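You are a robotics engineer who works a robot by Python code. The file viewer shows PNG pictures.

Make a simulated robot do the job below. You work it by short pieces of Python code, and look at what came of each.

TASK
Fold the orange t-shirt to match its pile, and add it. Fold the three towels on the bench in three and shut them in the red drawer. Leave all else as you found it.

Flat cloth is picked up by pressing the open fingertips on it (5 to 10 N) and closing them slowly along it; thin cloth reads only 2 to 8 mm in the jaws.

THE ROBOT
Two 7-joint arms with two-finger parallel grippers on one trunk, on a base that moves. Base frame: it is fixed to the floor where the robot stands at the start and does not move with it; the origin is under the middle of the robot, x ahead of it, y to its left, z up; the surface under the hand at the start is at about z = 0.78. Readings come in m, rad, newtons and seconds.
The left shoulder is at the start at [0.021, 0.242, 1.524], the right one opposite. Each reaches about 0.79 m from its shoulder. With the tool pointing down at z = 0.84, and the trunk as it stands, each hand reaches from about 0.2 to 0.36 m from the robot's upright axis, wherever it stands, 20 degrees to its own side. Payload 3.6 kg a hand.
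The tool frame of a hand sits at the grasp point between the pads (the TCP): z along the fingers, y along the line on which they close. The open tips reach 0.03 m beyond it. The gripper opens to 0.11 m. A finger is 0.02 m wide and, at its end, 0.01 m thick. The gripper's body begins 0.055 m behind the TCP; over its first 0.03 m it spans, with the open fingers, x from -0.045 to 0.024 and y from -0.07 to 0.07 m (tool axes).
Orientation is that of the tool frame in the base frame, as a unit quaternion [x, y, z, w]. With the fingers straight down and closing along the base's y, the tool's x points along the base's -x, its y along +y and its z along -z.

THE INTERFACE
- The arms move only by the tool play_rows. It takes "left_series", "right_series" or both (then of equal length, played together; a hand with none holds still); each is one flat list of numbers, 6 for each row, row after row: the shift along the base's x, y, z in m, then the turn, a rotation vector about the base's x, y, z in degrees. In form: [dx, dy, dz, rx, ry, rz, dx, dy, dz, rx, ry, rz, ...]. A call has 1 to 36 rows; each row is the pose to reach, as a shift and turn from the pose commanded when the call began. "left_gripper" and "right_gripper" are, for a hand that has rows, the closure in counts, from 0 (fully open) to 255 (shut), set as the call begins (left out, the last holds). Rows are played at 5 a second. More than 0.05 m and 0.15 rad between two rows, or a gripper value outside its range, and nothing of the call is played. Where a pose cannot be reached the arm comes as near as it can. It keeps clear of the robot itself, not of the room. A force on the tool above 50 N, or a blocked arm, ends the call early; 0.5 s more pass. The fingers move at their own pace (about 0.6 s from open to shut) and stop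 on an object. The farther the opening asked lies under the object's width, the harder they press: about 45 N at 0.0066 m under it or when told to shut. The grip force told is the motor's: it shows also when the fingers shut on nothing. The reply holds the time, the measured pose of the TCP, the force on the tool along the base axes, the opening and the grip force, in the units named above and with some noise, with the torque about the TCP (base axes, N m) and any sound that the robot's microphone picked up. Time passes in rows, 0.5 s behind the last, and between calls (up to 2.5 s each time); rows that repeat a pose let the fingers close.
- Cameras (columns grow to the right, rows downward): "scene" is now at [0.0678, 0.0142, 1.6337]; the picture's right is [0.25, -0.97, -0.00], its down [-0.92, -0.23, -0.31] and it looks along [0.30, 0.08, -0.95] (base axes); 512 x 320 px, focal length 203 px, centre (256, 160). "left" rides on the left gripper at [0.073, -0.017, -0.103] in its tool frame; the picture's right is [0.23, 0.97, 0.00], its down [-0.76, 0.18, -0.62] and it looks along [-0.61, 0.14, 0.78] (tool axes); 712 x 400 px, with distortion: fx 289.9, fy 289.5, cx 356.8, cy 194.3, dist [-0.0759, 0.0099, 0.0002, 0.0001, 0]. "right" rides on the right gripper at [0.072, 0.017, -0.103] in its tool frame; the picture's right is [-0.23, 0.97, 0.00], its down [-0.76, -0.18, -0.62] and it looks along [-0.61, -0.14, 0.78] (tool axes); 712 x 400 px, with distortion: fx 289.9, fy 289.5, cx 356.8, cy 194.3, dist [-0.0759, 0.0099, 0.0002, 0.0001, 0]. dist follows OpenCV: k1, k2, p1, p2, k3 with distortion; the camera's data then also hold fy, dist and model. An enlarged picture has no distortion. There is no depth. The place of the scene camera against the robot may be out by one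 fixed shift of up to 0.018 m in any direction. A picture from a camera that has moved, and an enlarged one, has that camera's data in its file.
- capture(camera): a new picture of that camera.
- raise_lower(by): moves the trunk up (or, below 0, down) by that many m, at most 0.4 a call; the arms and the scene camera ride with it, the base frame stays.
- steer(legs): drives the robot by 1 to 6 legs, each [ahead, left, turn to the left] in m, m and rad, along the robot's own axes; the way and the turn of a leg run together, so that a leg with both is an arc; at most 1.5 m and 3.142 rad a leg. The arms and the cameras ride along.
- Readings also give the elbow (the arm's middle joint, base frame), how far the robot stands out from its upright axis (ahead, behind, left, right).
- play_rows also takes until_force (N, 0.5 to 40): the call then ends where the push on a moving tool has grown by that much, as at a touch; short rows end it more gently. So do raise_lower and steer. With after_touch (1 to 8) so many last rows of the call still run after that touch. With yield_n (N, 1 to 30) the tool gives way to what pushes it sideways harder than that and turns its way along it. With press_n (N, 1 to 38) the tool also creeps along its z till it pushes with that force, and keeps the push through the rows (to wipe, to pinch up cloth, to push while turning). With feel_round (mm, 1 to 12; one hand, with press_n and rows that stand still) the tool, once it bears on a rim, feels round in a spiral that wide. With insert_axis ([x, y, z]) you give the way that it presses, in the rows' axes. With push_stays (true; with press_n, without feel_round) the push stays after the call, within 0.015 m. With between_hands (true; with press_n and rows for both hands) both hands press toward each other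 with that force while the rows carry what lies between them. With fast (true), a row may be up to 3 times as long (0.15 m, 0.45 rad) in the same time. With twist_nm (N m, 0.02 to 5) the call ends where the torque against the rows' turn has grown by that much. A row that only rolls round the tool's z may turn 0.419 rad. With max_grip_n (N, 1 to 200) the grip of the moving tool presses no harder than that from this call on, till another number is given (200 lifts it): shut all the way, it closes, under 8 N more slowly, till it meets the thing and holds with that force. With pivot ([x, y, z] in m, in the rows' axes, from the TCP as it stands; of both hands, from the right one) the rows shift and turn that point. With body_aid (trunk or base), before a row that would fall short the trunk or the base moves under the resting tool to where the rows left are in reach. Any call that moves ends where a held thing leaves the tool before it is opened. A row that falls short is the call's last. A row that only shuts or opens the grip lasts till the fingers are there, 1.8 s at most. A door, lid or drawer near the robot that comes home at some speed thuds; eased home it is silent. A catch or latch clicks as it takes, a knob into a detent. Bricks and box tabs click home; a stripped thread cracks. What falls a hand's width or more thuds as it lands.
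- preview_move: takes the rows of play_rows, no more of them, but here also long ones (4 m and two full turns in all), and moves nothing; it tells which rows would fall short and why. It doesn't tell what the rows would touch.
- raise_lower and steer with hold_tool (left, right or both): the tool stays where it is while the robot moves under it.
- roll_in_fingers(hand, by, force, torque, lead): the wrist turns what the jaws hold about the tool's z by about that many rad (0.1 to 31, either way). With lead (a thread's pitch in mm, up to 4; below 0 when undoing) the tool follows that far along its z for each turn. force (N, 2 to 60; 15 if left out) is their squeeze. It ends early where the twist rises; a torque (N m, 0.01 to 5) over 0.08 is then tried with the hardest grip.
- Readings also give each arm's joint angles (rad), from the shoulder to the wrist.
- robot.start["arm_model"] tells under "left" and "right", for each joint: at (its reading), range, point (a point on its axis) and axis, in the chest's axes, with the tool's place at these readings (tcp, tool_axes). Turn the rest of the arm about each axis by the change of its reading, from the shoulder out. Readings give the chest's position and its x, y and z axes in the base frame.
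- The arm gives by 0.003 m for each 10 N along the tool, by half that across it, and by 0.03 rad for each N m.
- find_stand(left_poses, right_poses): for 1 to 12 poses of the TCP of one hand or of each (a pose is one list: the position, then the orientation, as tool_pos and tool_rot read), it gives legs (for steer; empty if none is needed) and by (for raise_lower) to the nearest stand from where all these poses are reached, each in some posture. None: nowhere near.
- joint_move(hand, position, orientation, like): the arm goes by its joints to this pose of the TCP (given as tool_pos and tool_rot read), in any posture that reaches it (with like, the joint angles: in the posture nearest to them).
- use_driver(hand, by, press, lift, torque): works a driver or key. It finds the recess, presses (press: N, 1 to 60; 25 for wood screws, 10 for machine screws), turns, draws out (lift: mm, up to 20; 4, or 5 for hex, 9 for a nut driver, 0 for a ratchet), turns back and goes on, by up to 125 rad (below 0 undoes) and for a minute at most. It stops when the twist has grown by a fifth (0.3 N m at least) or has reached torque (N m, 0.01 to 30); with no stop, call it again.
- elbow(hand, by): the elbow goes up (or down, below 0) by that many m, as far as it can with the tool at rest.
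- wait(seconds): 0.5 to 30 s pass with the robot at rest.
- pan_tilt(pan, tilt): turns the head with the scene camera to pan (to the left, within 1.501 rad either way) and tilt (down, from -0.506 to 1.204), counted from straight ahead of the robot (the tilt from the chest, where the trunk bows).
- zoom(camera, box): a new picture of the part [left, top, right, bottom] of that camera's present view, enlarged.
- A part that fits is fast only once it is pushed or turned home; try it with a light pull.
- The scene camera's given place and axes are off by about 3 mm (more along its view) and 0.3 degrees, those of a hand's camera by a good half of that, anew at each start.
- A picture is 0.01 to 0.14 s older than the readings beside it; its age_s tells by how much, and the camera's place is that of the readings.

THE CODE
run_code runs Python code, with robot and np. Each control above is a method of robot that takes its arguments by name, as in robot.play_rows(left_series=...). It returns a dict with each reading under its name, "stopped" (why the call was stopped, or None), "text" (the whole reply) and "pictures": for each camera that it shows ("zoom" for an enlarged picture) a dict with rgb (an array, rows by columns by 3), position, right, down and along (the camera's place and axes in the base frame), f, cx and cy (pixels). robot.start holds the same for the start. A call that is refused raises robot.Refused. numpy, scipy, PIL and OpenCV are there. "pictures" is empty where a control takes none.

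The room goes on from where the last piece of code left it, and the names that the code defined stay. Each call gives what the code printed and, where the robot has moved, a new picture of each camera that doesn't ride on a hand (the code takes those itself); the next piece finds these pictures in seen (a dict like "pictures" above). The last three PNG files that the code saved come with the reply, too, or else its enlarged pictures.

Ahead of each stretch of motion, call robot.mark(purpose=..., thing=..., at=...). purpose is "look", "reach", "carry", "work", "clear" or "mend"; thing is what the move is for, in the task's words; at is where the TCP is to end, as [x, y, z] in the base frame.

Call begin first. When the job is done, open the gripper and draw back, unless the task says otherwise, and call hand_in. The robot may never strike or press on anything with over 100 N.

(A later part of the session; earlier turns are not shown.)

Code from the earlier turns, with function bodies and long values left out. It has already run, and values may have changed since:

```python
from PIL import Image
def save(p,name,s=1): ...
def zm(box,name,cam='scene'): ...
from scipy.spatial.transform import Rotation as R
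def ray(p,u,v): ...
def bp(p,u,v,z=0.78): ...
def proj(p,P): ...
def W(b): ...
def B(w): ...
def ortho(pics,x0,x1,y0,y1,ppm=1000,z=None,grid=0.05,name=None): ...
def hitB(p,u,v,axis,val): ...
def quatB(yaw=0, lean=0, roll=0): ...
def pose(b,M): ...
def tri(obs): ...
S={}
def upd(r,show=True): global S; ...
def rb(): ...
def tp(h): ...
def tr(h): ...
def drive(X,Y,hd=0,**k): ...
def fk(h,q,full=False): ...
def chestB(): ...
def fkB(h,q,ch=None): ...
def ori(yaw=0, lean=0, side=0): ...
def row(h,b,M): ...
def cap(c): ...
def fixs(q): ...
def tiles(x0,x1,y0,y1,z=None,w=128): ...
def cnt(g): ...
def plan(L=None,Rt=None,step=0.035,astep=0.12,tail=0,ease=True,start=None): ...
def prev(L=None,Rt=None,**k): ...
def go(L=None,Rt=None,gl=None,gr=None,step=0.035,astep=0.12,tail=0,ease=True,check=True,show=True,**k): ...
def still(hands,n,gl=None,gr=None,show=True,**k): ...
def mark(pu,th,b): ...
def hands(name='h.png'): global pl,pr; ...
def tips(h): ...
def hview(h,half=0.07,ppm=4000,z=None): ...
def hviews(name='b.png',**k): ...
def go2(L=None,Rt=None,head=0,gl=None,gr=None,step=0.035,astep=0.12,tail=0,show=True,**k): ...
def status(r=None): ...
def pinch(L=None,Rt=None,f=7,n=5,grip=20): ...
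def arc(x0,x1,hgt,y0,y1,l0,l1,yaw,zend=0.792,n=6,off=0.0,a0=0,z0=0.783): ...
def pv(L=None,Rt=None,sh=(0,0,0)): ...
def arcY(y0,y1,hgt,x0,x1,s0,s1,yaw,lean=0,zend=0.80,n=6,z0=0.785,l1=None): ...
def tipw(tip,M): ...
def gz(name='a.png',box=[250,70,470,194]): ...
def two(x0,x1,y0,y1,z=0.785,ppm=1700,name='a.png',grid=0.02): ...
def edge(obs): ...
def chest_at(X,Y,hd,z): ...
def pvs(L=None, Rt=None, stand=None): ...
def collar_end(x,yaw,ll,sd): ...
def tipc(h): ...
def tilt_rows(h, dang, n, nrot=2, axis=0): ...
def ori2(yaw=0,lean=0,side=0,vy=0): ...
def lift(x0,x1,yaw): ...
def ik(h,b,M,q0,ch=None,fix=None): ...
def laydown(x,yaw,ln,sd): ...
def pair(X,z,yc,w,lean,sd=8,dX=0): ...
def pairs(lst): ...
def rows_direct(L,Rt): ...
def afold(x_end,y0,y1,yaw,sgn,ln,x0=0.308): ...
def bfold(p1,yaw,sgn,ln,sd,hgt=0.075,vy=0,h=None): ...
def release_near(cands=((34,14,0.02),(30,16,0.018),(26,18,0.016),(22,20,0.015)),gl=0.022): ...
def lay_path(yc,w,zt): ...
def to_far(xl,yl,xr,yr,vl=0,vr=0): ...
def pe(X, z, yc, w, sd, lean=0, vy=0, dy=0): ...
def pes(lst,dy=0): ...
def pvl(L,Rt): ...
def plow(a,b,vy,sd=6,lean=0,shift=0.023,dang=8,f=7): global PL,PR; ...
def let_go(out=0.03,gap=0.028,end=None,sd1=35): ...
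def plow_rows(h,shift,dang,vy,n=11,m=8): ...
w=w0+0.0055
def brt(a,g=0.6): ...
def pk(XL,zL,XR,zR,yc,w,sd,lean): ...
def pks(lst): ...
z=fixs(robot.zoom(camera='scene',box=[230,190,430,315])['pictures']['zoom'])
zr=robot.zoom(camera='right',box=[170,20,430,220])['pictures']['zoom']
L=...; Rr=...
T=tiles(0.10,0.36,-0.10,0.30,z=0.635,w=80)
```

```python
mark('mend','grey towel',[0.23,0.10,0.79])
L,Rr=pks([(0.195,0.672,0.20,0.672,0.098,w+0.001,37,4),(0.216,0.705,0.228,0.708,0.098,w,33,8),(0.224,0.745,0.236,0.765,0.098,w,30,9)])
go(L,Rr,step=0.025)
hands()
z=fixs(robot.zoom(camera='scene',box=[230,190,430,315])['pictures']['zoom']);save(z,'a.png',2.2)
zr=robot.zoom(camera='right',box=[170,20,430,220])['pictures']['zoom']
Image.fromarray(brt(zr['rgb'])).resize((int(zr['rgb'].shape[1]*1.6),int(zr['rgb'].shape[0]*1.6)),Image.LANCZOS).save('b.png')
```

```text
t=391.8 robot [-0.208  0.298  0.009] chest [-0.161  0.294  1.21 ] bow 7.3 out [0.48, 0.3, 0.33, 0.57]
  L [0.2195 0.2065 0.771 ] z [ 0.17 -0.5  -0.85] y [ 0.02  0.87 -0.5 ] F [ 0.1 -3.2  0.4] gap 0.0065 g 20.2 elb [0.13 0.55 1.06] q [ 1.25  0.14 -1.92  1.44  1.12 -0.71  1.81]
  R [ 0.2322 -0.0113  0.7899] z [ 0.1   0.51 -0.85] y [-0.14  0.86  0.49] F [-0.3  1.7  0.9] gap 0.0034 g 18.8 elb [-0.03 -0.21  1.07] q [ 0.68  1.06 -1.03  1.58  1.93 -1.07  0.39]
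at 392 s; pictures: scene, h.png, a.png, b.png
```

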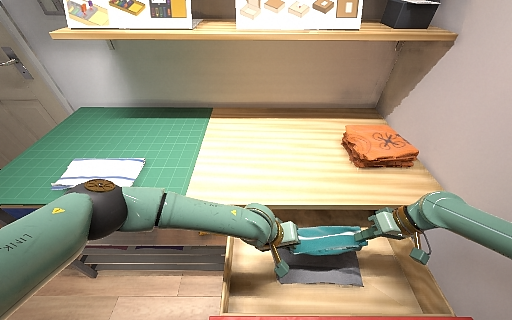

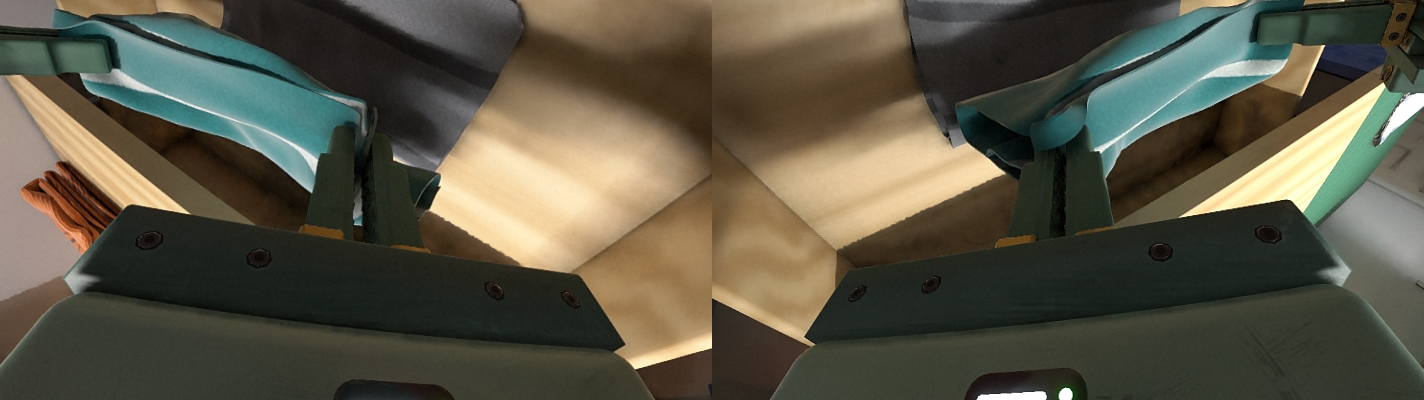

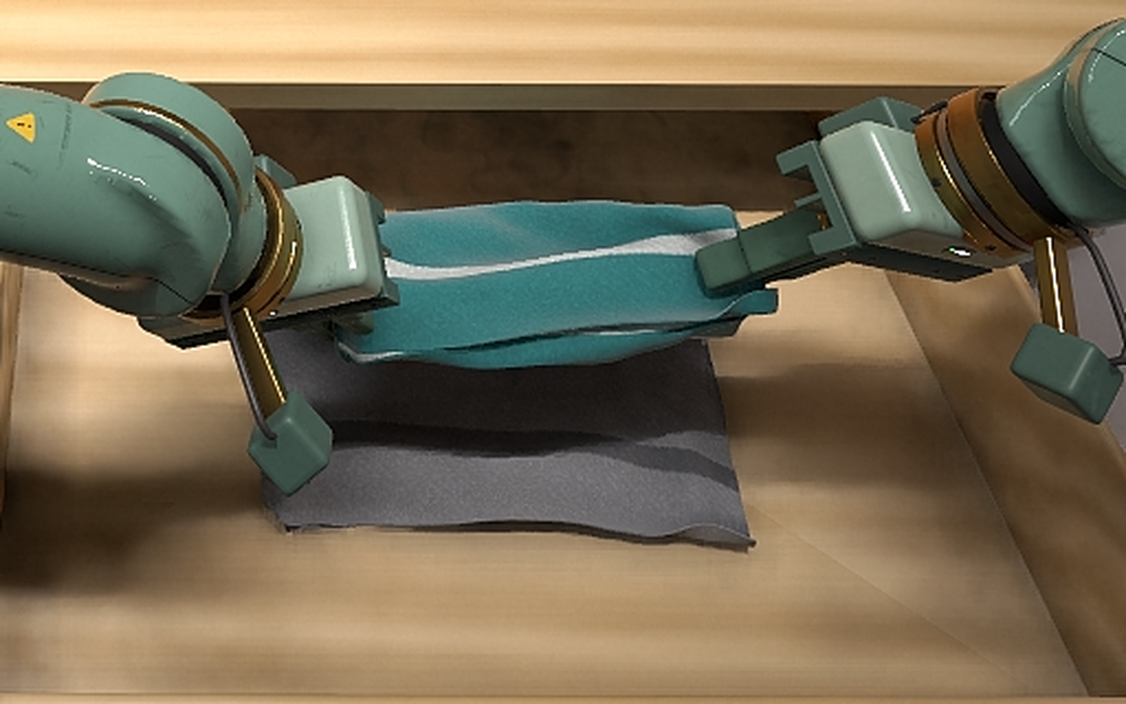

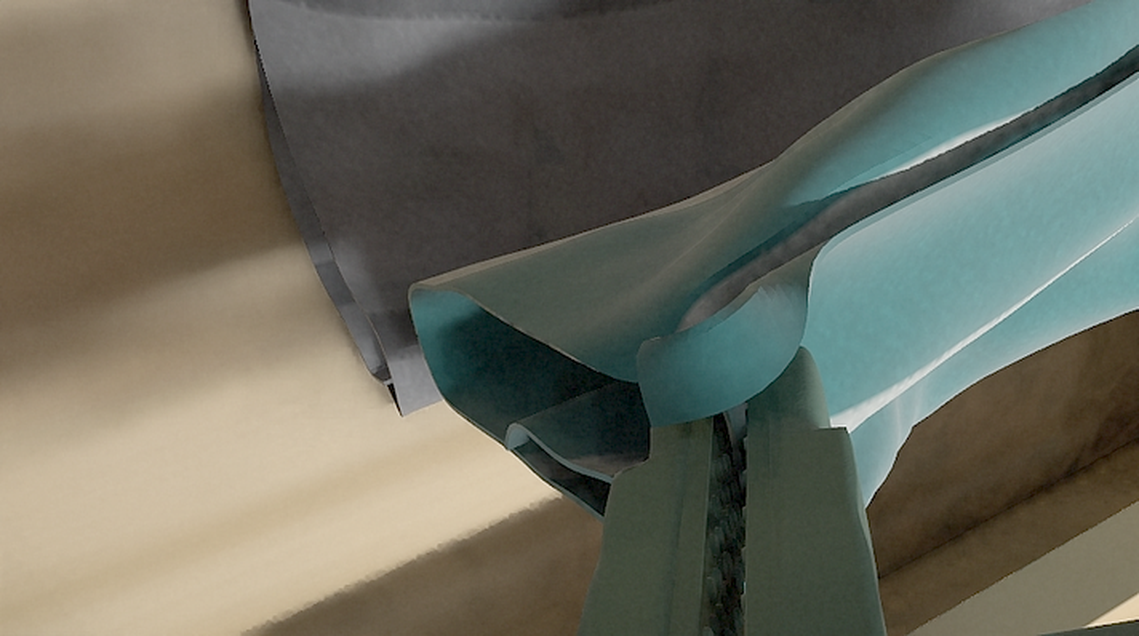

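```python
z2=fixs(robot.zoom(camera='scene',box=[325,220,385,262])['pictures']['zoom']);Image.fromarray(brt(z2['rgb'],0.75)).resize((1280,800),Image.LANCZOS).save('a.png')
zl=robot.zoom(camera='left',box=[20,0,260,135])['pictures']['zoom']
Image.fromarray(brt(zl['rgb'])).resize((int(zl['rgb'].shape[1]*1.6),int(zl['rgb'].shape[0]*1.6)),Image.LANCZOS).save('b.png')
print(tipc('right'))
for zz in (0.63,0.65,0.67,0.69,0.71):
    P=hitB(zr,412/1.6,290/1.6,2,zz);print(zz,np.round(P,3),np.round(proj(z2,W(P))*2.5),np.round(proj(zl,W(P))*1.6))
```

```text
[0.23528375 0.00400602 0.76426431]
0.63 [ 0.255 -0.028  0.63 ] [527. 600.] [1027.  175.]
0.65 [ 0.246 -0.03   0.65 ] [589. 602.] [951. 147.]
0.67 [ 0.237 -0.032  0.67 ] [655. 604.] [864. 115.]
0.69 [ 0.229 -0.034  0.69 ] [725. 606.] [764.  77.]
0.71 [ 0.22  -0.037  0.71 ] [800. 608.] [647.  33.]
at 392 s; pictures: a.png, b.png
```

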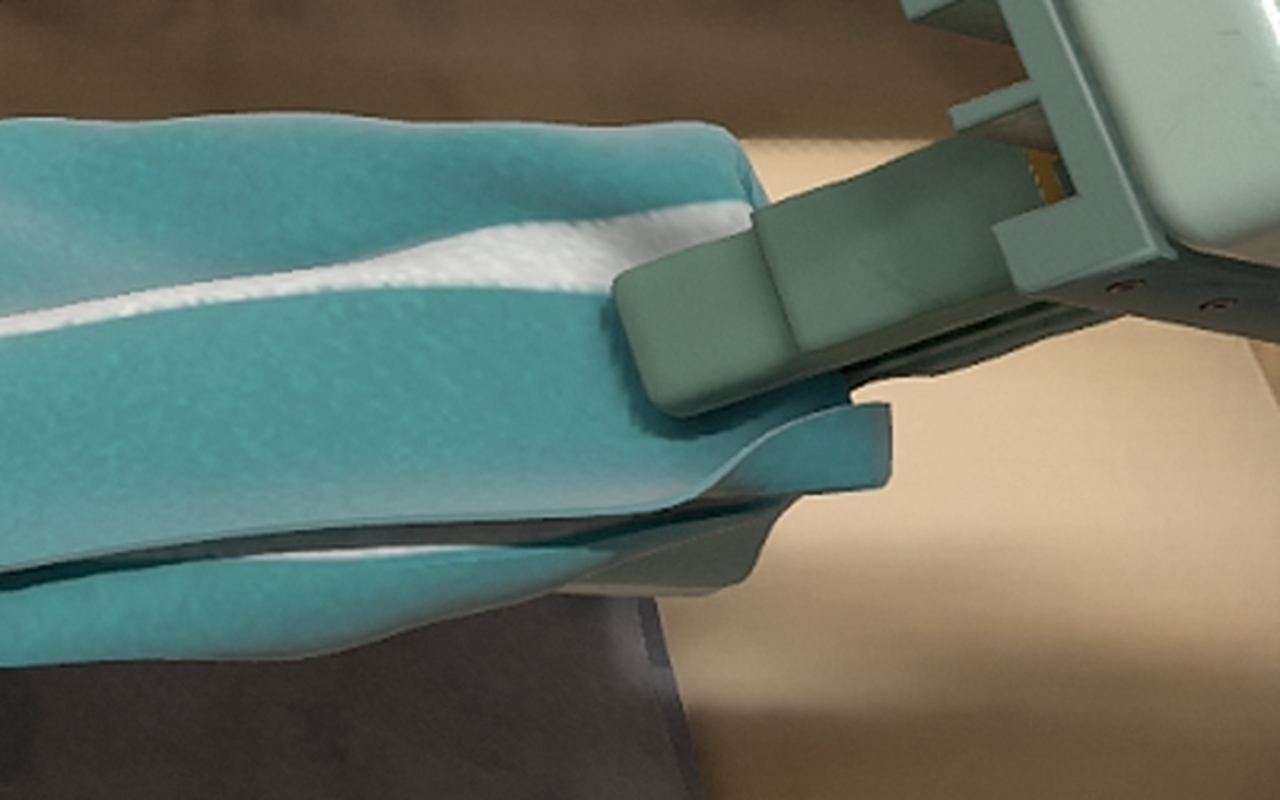

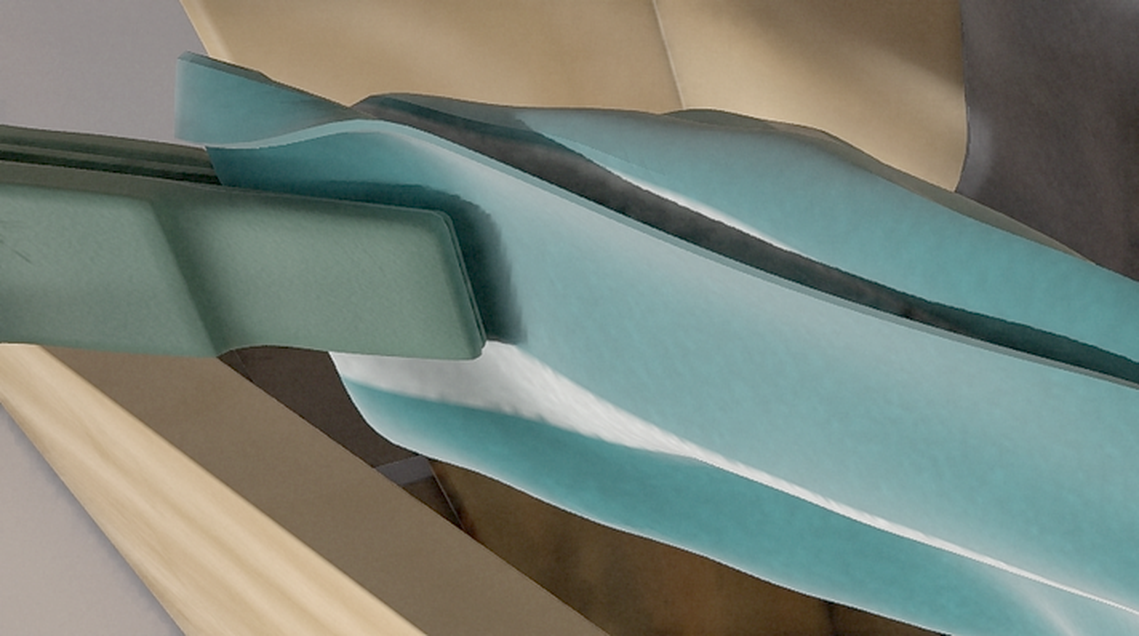

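```python
cam=B(z2['position']);Q=np.array([0.29,-0.052,0.632])
for zz in (0.625,0.635,0.645,0.655,0.665):
    print(zz,np.round(hitB(zr,400/1.6,415/1.6,2,zz),3),np.round(cam+(Q-cam)*(zz-cam[2])/(Q[2]-cam[2]),3), 'bottom layer end',np.round(hitB(zr,380/1.6,380/1.6,2,zz),3))
z3=robot.zoom(camera='right',box=[195,60,315,170])['pictures']['zoom']
Image.fromarray(brt(z3['rgb'],0.55)).resize((int(z3['rgb'].shape[1]*1.8),int(z3['rgb'].shape[0]*1.8)),Image.LANCZOS).save('b.png')
z4=robot.zoom(camera='left',box=[370,100,490,220])['pictures']['zoom']
Image.fromarray(brt(z4['rgb'],0.55)).resize((int(z4['rgb'].shape[1]*1.8),int(z4['rgb'].shape[0]*1.8)),Image.LANCZOS).save('a.png')
```

```text
0.625 [ 0.292 -0.044  0.625] [ 0.293 -0.055  0.625] bottom layer end [ 0.279 -0.045  0.625]
0.635 [ 0.286 -0.045  0.635] [ 0.289 -0.051  0.635] bottom layer end [ 0.274 -0.046  0.635]
0.645 [ 0.281 -0.045  0.645] [ 0.284 -0.046  0.645] bottom layer end [ 0.269 -0.046  0.645]
0.655 [ 0.275 -0.046  0.655] [ 0.279 -0.041  0.655] bottom layer end [ 0.264 -0.047  0.655]
0.665 [ 0.269 -0.046  0.665] [ 0.274 -0.036  0.665] bottom layer end [ 0.258 -0.047  0.665]
at 392 s; pictures: b.png, a.png
```

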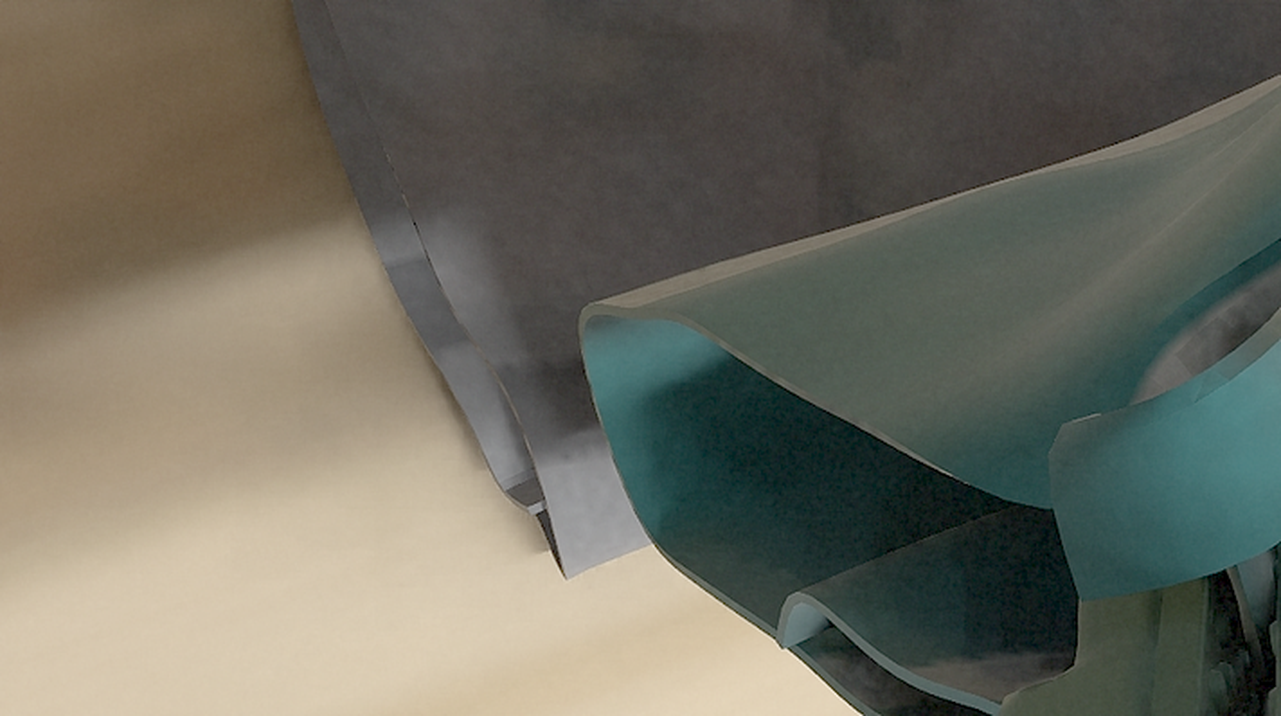

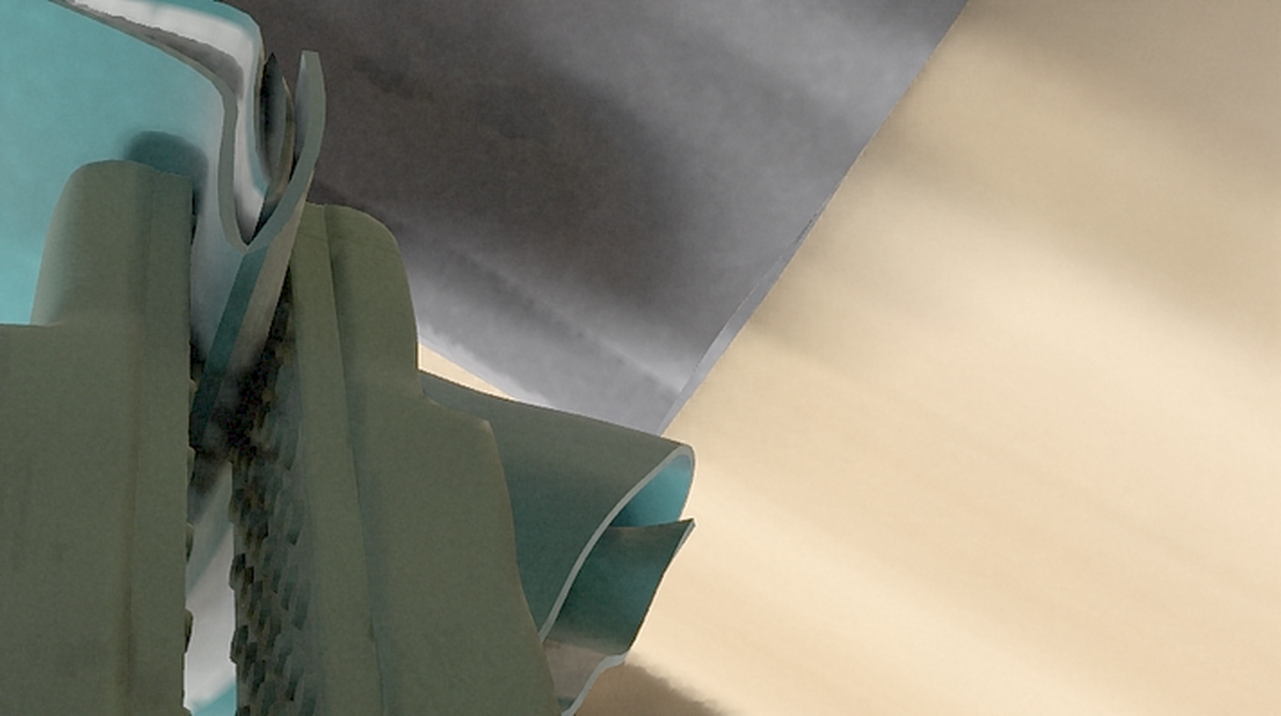

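```python
mark('carry','teal towel',[0.176,0.10,0.67])
L,Rr=pks([(0.222,0.735,0.22,0.745,0.098,w,31,9),(0.217,0.70,0.212,0.70,0.098,w,33,8),(0.198,0.669,0.196,0.669,0.098,w+0.001,37,4),(0.177,0.648,0.177,0.648,0.098,w+0.001,40,0)])
go(L,Rr,step=0.018)
hands()
T=tiles(0.10,0.36,-0.10,0.30,z=0.635,w=80);ortho(T,0.10,0.36,-0.10,0.30,ppm=2600,z=0.635,grid=0.02,name='a.png')
```

```text
t=394.8 robot [-0.208  0.298  0.009] chest [-0.161  0.294  1.21 ] bow 7.3 out [0.44, 0.3, 0.32, 0.54]
  L [0.1766 0.212  0.6711] z [-0.01 -0.64 -0.77] y [ 0.    0.77 -0.64] F [-0.2 -2.6  0.7] gap 0.0062 g 19.8 elb [0.09 0.54 1.  ] q [ 0.99  0.11 -1.91  1.09  1.72 -0.39  0.87]
  R [ 0.1778 -0.0159  0.6726] z [ 0.01  0.64 -0.77] y [0.   0.77 0.64] F [-0.1  0.4  1.8] gap 0.0034 g 19.1 elb [-0.04 -0.17  1.01] q [ 0.51  0.86 -1.    1.14  2.23 -1.09 -0.01]
at 395 s; pictures: scene, h.png, a.png
```

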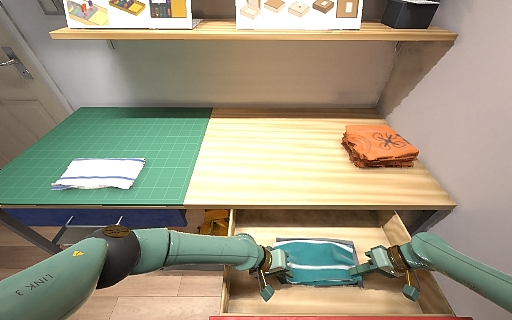

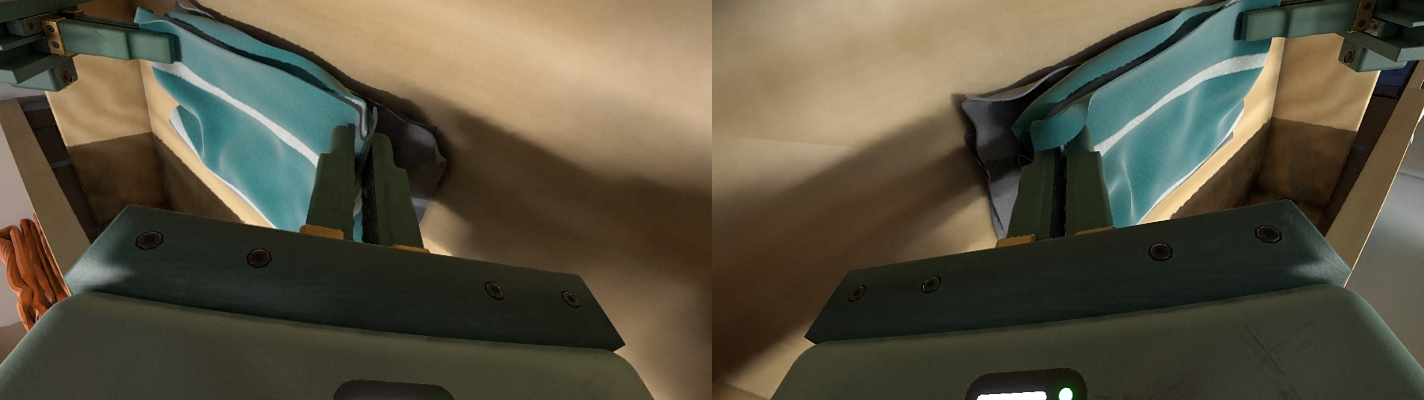

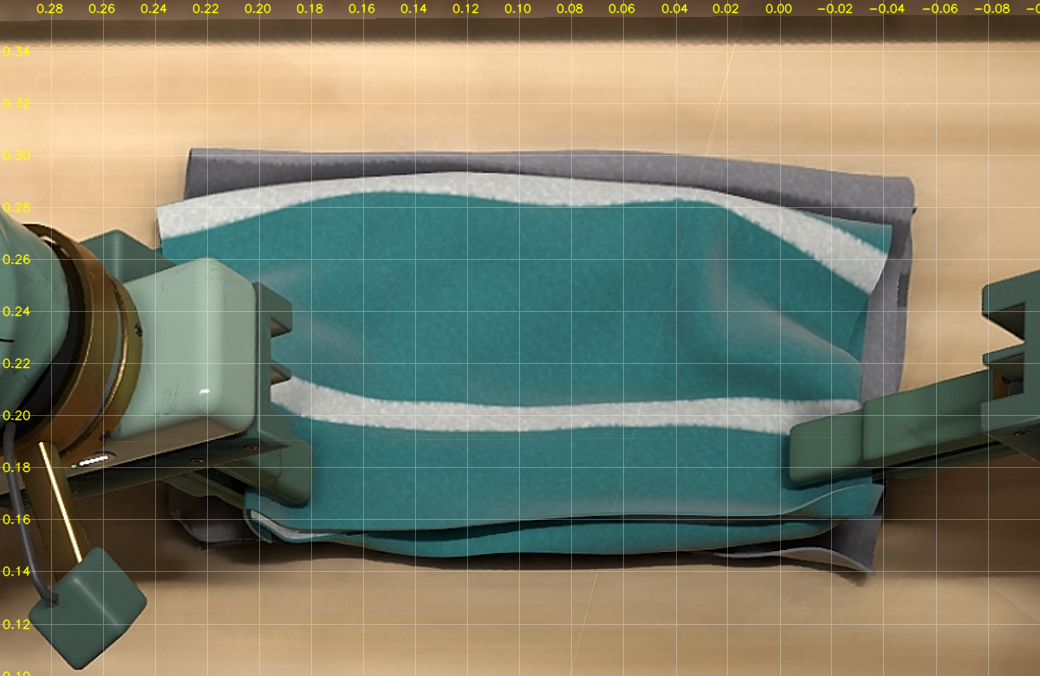

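```python
L,Rr=pks([(0.170,0.647,0.169,0.647,0.098,w+0.001,40,0)])
go(L,Rr,step=0.01,show=False)
mark('clear','teal towel',[0.25,0.17,0.89])
let_go(gap=0.024,end=[(0.25,0.86,0.19,0.25,8,0,0)])
hands()
T=tiles(0.10,0.36,-0.10,0.30,z=0.635,w=80);ortho(T,0.10,0.36,-0.10,0.30,ppm=2600,z=0.635,grid=0.02,name='a.png')
```

```text
t=399.0 robot [-0.208  0.298  0.009] chest [-0.161  0.294  1.211] bow 7.3 out [0.51, 0.3, 0.37, 0.54]
  L [0.2499 0.3195 0.8896] z [ 0.01 -0.14 -0.99] y [-0.    0.99 -0.14] F [0.3 0.2 0.3] gap 0.0242 g 0.2 elb [0.17 0.59 1.21] q [ 1.74  0.26 -2.05  1.64  1.91 -1.12  1.66]
  R [0.25   0.0594 0.8905] z [-0.    0.13 -0.99] y [-0.    0.99  0.13] F [ 0.1 -0.2  0.5] gap 0.0245 g 0.1 elb [ 0.05 -0.17  1.1 ] q [ 1.11  0.89 -1.22  1.83  1.82 -1.73  1.41]
at 399 s; pictures: scene, h.png, a.png
```

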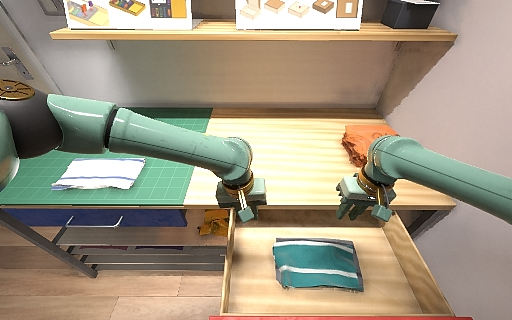

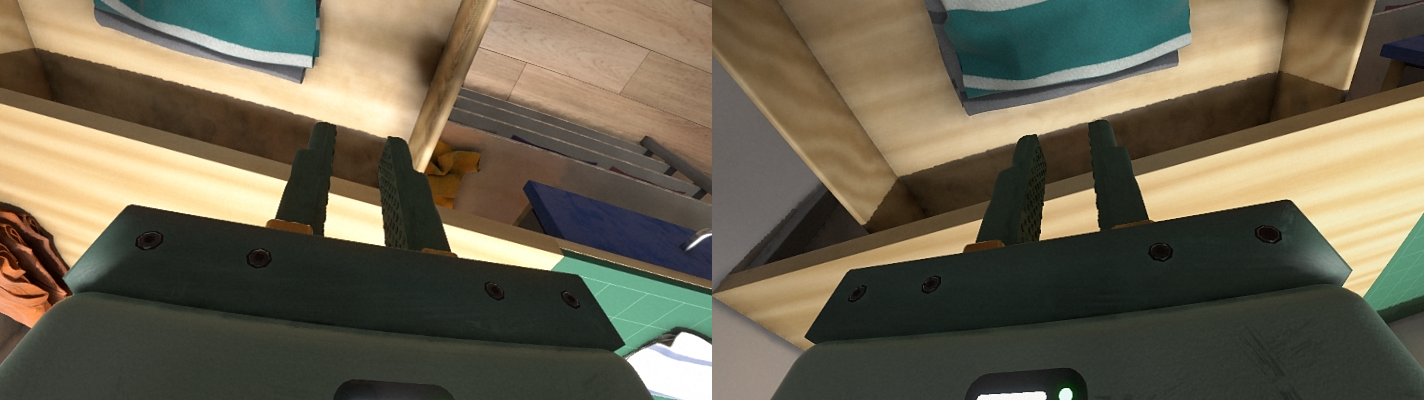

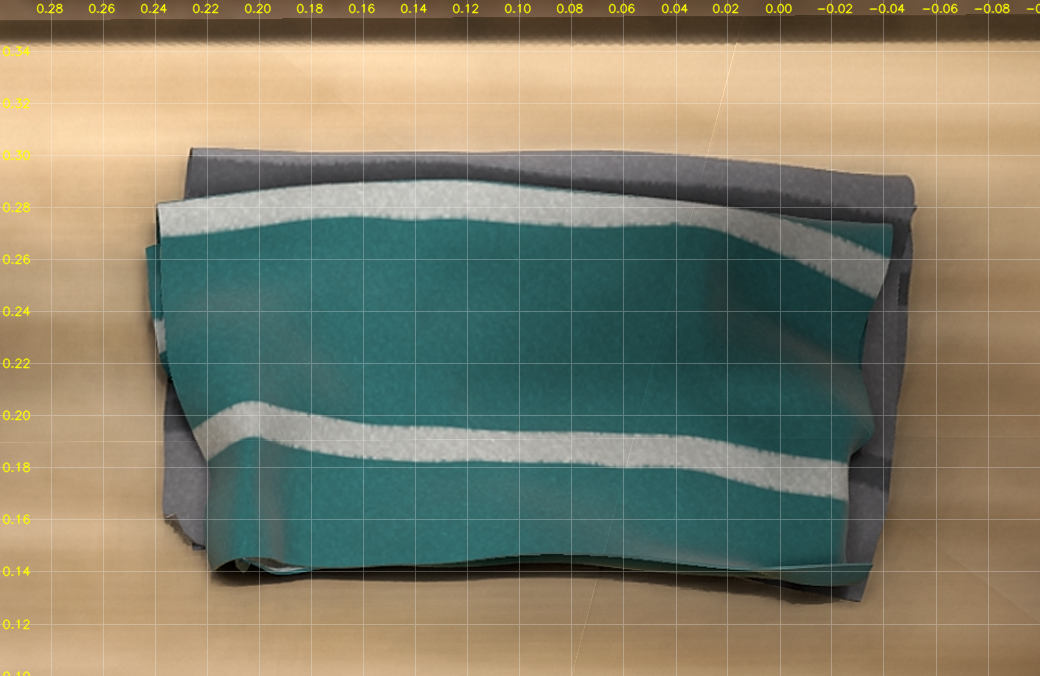

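```python
mark('reach','white towel',[0.424,0.878,0.85])
drive(-0.178,0.875,0)
L,Rr=pes([(0.424,0.825,0.878,0.236,6,0,0)])
go(L,Rr,gl=0.06,gr=0.06,step=0.04,astep=0.13)
hands(); hviews(z=0.788)
z=fixs(robot.zoom(camera='scene',box=[190,140,330,215])['pictures']['zoom']);save(z,'a.png',2.2)
```

```text
t=402.3 robot [-0.174  0.88  -0.007] chest [-0.127  0.883  1.211] bow 7.3 out [0.51, 0.3, 0.37, 0.54]
  L [0.2837 0.9041 0.889 ] z [ 0.01 -0.14 -0.99] y [ 0.01  0.99 -0.14] F [-0.2  0.  -0.1] gap 0.0242 g 0.0 elb [0.2  1.18 1.21] q [ 1.74  0.26 -2.05  1.64  1.91 -1.12  1.66]
  R [0.2808 0.6441 0.8901] z [ 0.    0.13 -0.99] y [0.01 0.99 0.13] F [-0.  -0.2  0.4] gap 0.0245 g 0.0 elb [0.08 0.41 1.1 ] q [ 1.11  0.89 -1.22  1.83  1.81 -1.73  1.41]
t=404.0 robot [-0.174  0.879 -0.007] chest [-0.128  0.881  1.211] bow 7.3 out [0.66, 0.3, 0.36, 0.36]
  L [0.4239 0.9982 0.8541] z [-0.   -0.11 -0.99] y [-0.    0.99 -0.11] F [-0.2  0.1  0. ] gap 0.0605 g 0.1 elb [0.2  1.16 1.15] q [ 1.54  0.23 -1.9   0.9   2.14 -1.32  1.02]
  R [0.4239 0.7561 0.8544] z [ 0.    0.11 -0.99] y [-0.    0.99  0.11] F [ 0.2 -0.4  0.6] gap 0.0595 g 0.0 elb [0.17 0.59 1.09] q [ 1.26  0.23 -1.23  0.89  1.7  -1.7   1.11]
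at 404 s; pictures: scene, h.png, b.png, a.png
```

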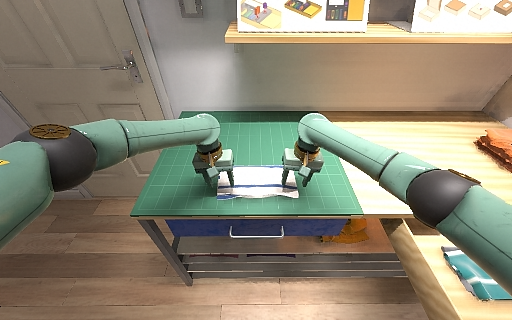

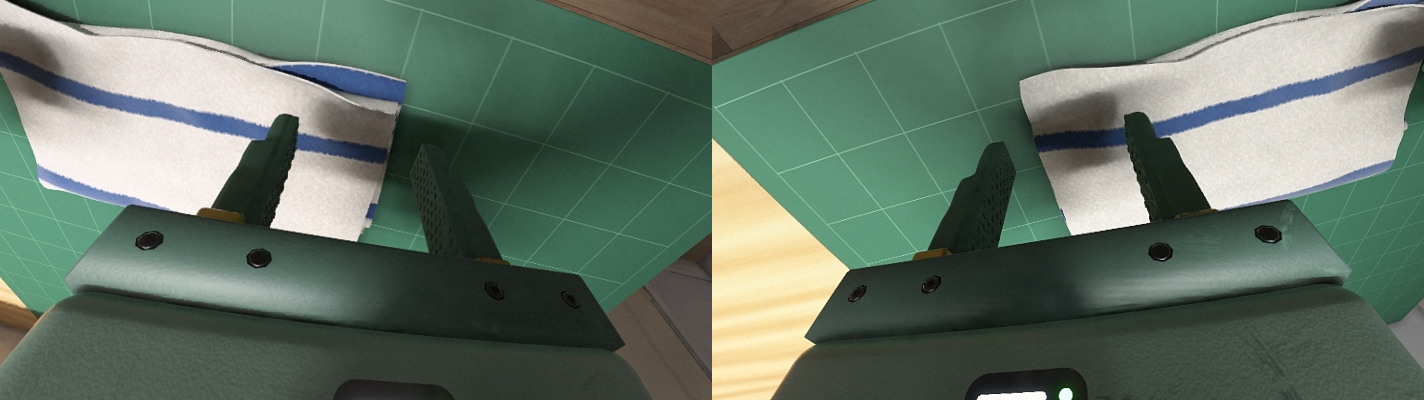

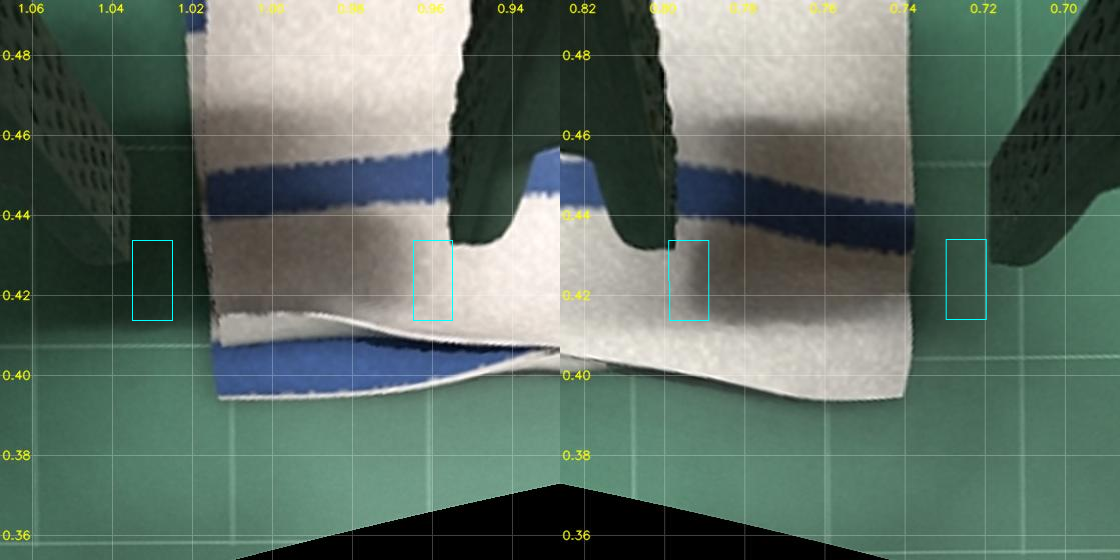

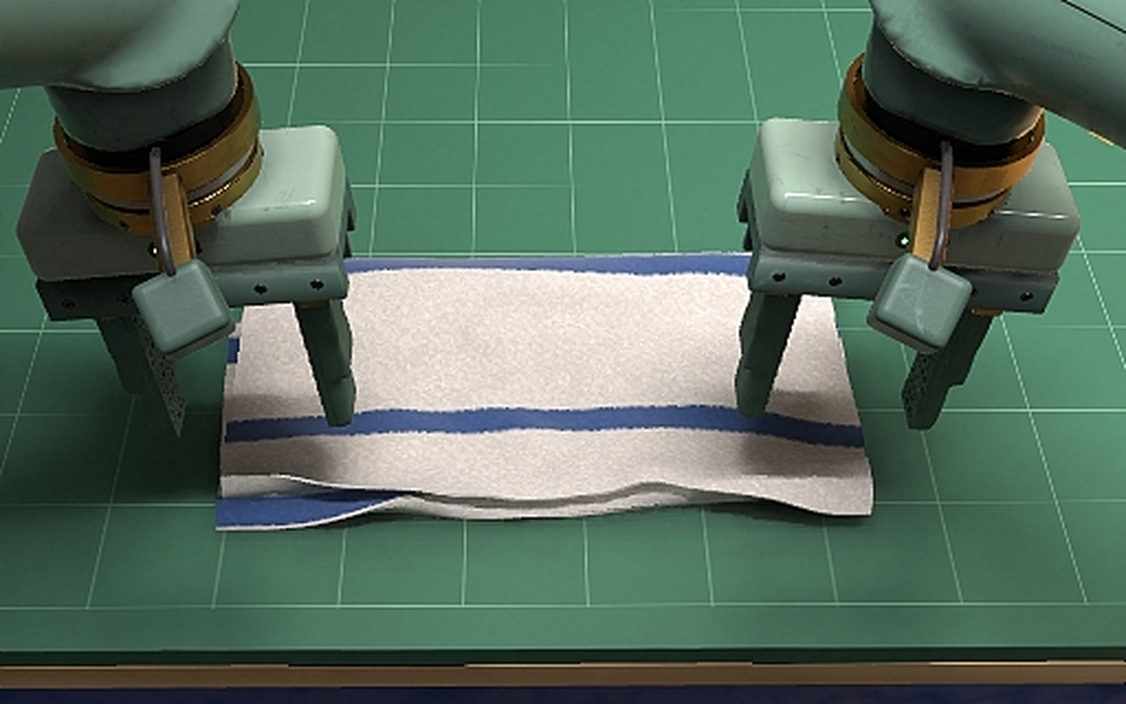

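```python
def plow_rows(h,shift,dang,vy,n=12,m=8,dz=0.003):
    s=-1 if h=='left' else 1
    a=np.radians(vy);u=np.array([-np.sin(a),np.cos(a),0]);ax=np.array([np.cos(a),np.sin(a),0])
    c=tipc(h);out=[]
    for i in range(n):
        f=min(1,(i+1.5)/(m+0.5))
        M=R.from_rotvec(W(ax)*np.radians(s*dang)*f**1.5)*tr(h)
        out+=row(h,tipw(c+s*u*shift*f-np.array([0,0,dz*f]),M)[0],M)
    return [float(x) for x in out]
a=tipc('left');b=tipc('right');print(a,b)
mark('reach','white towel',[0.425,0.878,0.815])
plow([a[0]+0.001,a[1]-0.003,0.787],[b[0]+0.002,b[1]+0.003,0.787],0,shift=0.023,dang=7)
print(S['left_mean force'],S['right_mean force'])
hands();gz('a.png',[220,50,500,208])
```

```text
[0.42375432 0.99497514 0.82427351] [0.42393033 0.7592792  0.82457164]
pressed [(array([0.4246, 0.9916, 0.7858]), [-0.7, 2.5, 5.8]), (array([0.4254, 0.7619, 0.7842]), [-1.6, -1.1, 8.8])]
t=409.7 robot [-0.174  0.879 -0.007] chest [-0.129  0.881  1.211] bow 7.2 out [0.66, 0.3, 0.34, 0.34]
  L [0.4235 0.9736 0.8157] z [ 0.   -0.23 -0.97] y [ 0.    0.97 -0.23] F [-0.9 -1.7  4.5] gap 0.0115 g 18.1 elb [0.19 1.15 1.11] q [ 1.41  0.17 -1.81  0.75  2.13 -1.22  0.86]
  R [0.4255 0.7796 0.8148] z [-0.    0.23 -0.97] y [-0.    0.97  0.23] F [-0.6  1.3  7.5] gap 0.0077 g 19.5 elb [0.17 0.62 1.07] q [ 1.19  0.14 -1.16  0.71  1.66 -1.52  0.9 ]
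[-1.45, 0.95, 5.27] [-0.91, -0.8, 5.71]
at 410 s; pictures: scene, h.png, a.png
```

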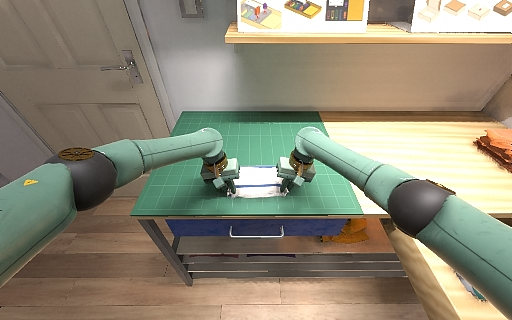

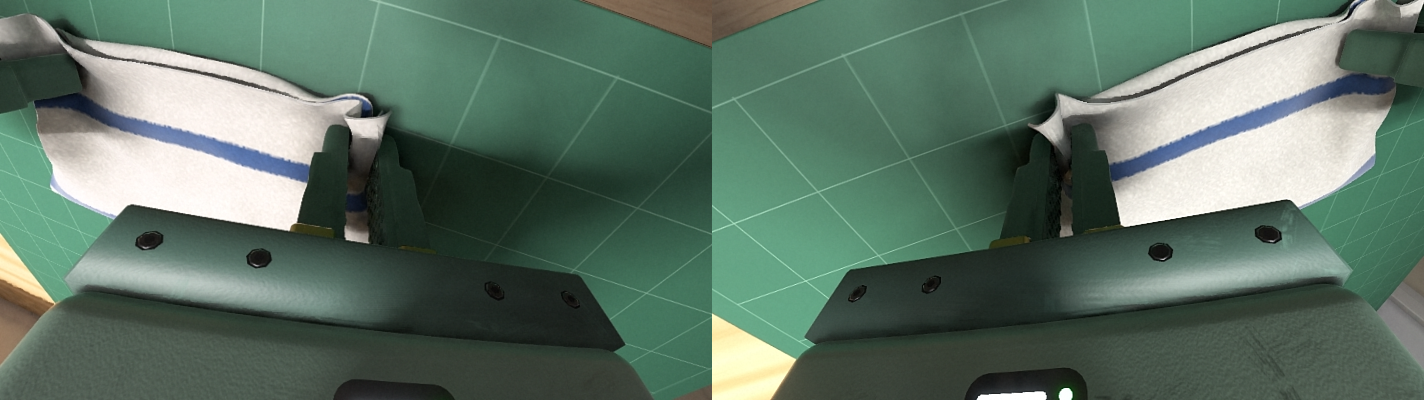

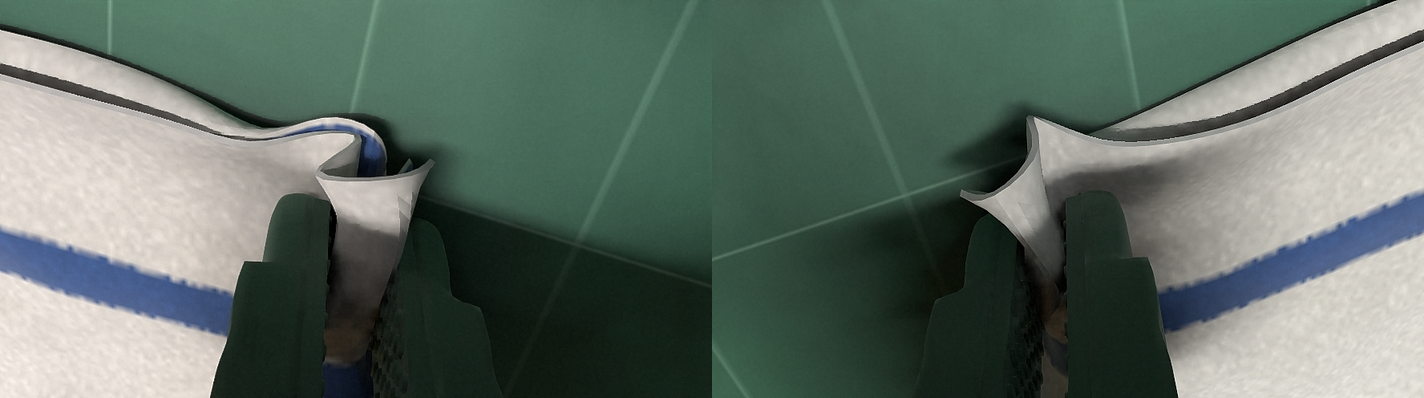

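```python
a=tipc('left');b=tipc('right');w0=np.linalg.norm((a-b)[:2]);c=(a+b)/2;print(w0,c);w=w0-0.001
mark('carry','white towel',[0.178,0.10,0.685])
L,Rr=pes([(0.42,0.84,c[1],w,13,0,0),(0.39,0.905,c[1]-0.01,w,14,0,0),(0.33,0.92,c[1]-0.04,w,15,0,0),(0.27,0.91,c[1]-0.09,w,16,0,0)])
go(L,Rr,step=0.028)
hands()
z=fixs(robot.zoom(camera='scene',box=[210,160,390,280])['pictures']['zoom']);save(z,'a.png',2.2)
```

```text
0.18018862400878818 [0.42451956 0.87670751 0.78604789]
t=412.6 robot [-0.174  0.879 -0.007] chest [-0.128  0.881  1.211] bow 7.3 out [0.5, 0.3, 0.39, 0.54]
  L [0.2708 0.8862 0.9369] z [ 0.   -0.27 -0.96] y [-0.    0.96 -0.27] F [-0.  -1.5  0. ] gap 0.0109 g 20.0 elb [0.2  1.2  1.21] q [ 1.74  0.35 -1.91  1.75  1.92 -1.14  1.69]
  R [0.2702 0.6869 0.936 ] z [-0.    0.27 -0.96] y [0.01 0.96 0.27] F [0.1 1.3 0.7] gap 0.0056 g 19.4 elb [0.08 0.42 1.1 ] q [ 1.13  0.87 -1.14  1.93  1.92 -1.75  1.5 ]
at 413 s; pictures: scene, h.png, a.png
```

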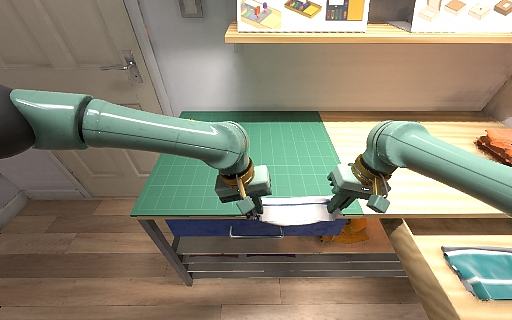

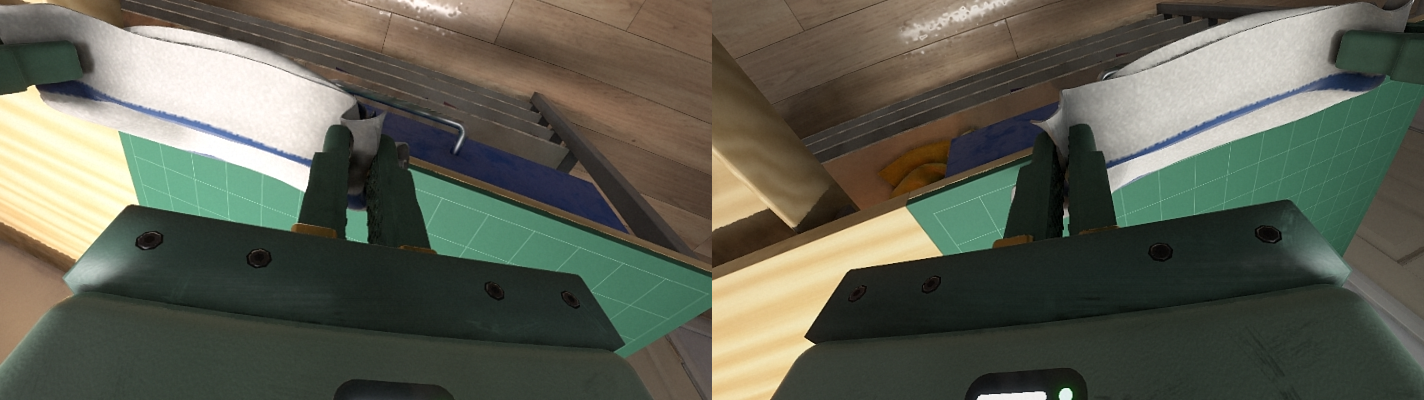

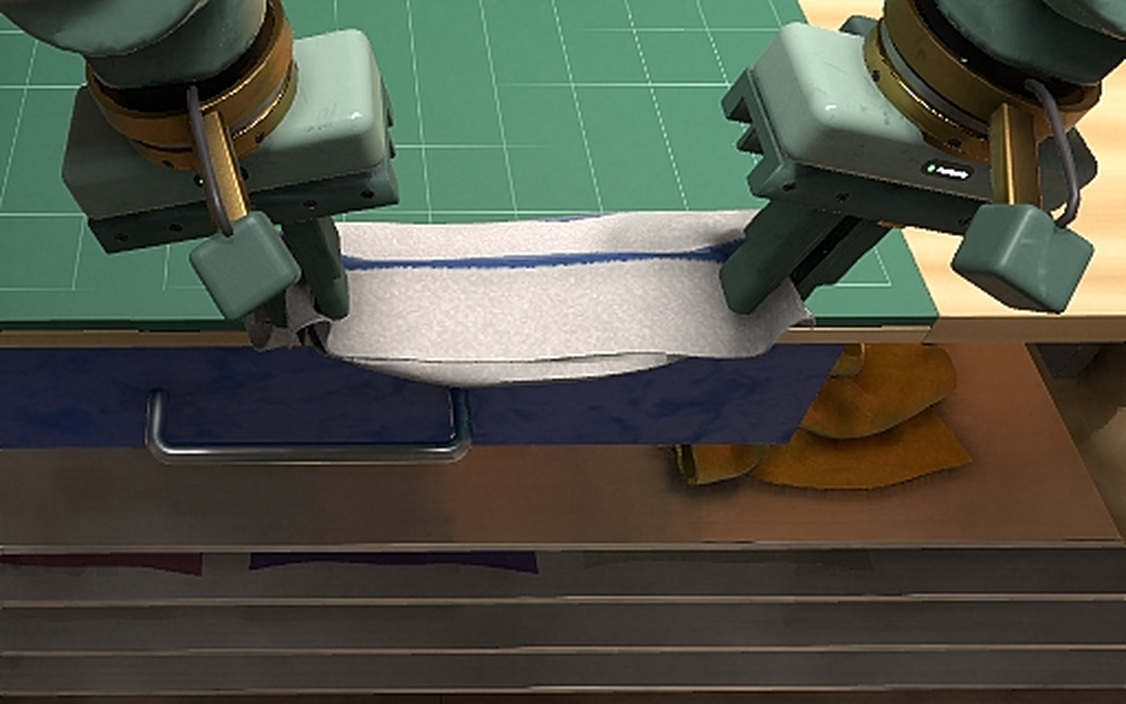

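```python
drive(-0.208,0.295,0)
assert S['stopped'] is None and abs(rb()[1]-0.295)<0.02
L,Rr=pes([(0.228,0.84,0.13,w,22,4,0),(0.222,0.775,0.099,w,28,8,0)])
go(L,Rr,step=0.028)
hands()
z=fixs(robot.zoom(camera='scene',box=[230,190,430,315])['pictures']['zoom']);save(z,'a.png',2.2)
```

```text
t=417.2 robot [-0.202  0.298  0.012] chest [-0.159  0.3    1.211] bow 7.3 out [0.5, 0.3, 0.39, 0.54]
  L [0.24   0.3111 0.9369] z [ 0.01 -0.27 -0.96] y [-0.01  0.96 -0.27] F [ 0.4 -2.  -0.1] gap 0.0109 g 20.3 elb [0.16 0.63 1.21] q [ 1.74  0.35 -1.91  1.75  1.92 -1.14  1.69]
  R [0.2425 0.1118 0.9356] z [-0.01  0.27 -0.96] y [-0.01  0.96  0.27] F [-0.1  0.9  0.8] gap 0.0056 g 19.4 elb [ 0.06 -0.16  1.1 ] q [ 1.13  0.87 -1.14  1.93  1.92 -1.75  1.5 ]
t=419.5 robot [-0.202  0.298  0.014] chest [-0.159  0.3    1.211] bow 7.3 out [0.46, 0.3, 0.31, 0.59]
  L [0.2181 0.2029 0.8014] z [ 0.12 -0.47 -0.87] y [ 0.07  0.88 -0.46] F [ 0.5 -0.1  0.1] gap 0.0109 g 19.9 elb [0.15 0.55 1.09] q [ 1.35  0.1  -1.94  1.48  1.29 -0.77  1.76]
  R [ 0.218  -0.0047  0.8017] z [ 0.12  0.47 -0.87] y [-0.07  0.88  0.47] F [-0.6 -1.5  1.1] gap 0.0056 g 19.3 elb [-0.05 -0.21  1.08] q [ 0.6   1.12 -0.96  1.72  1.81 -1.05  0.58]
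at 420 s; pictures: scene, h.png, a.png
```

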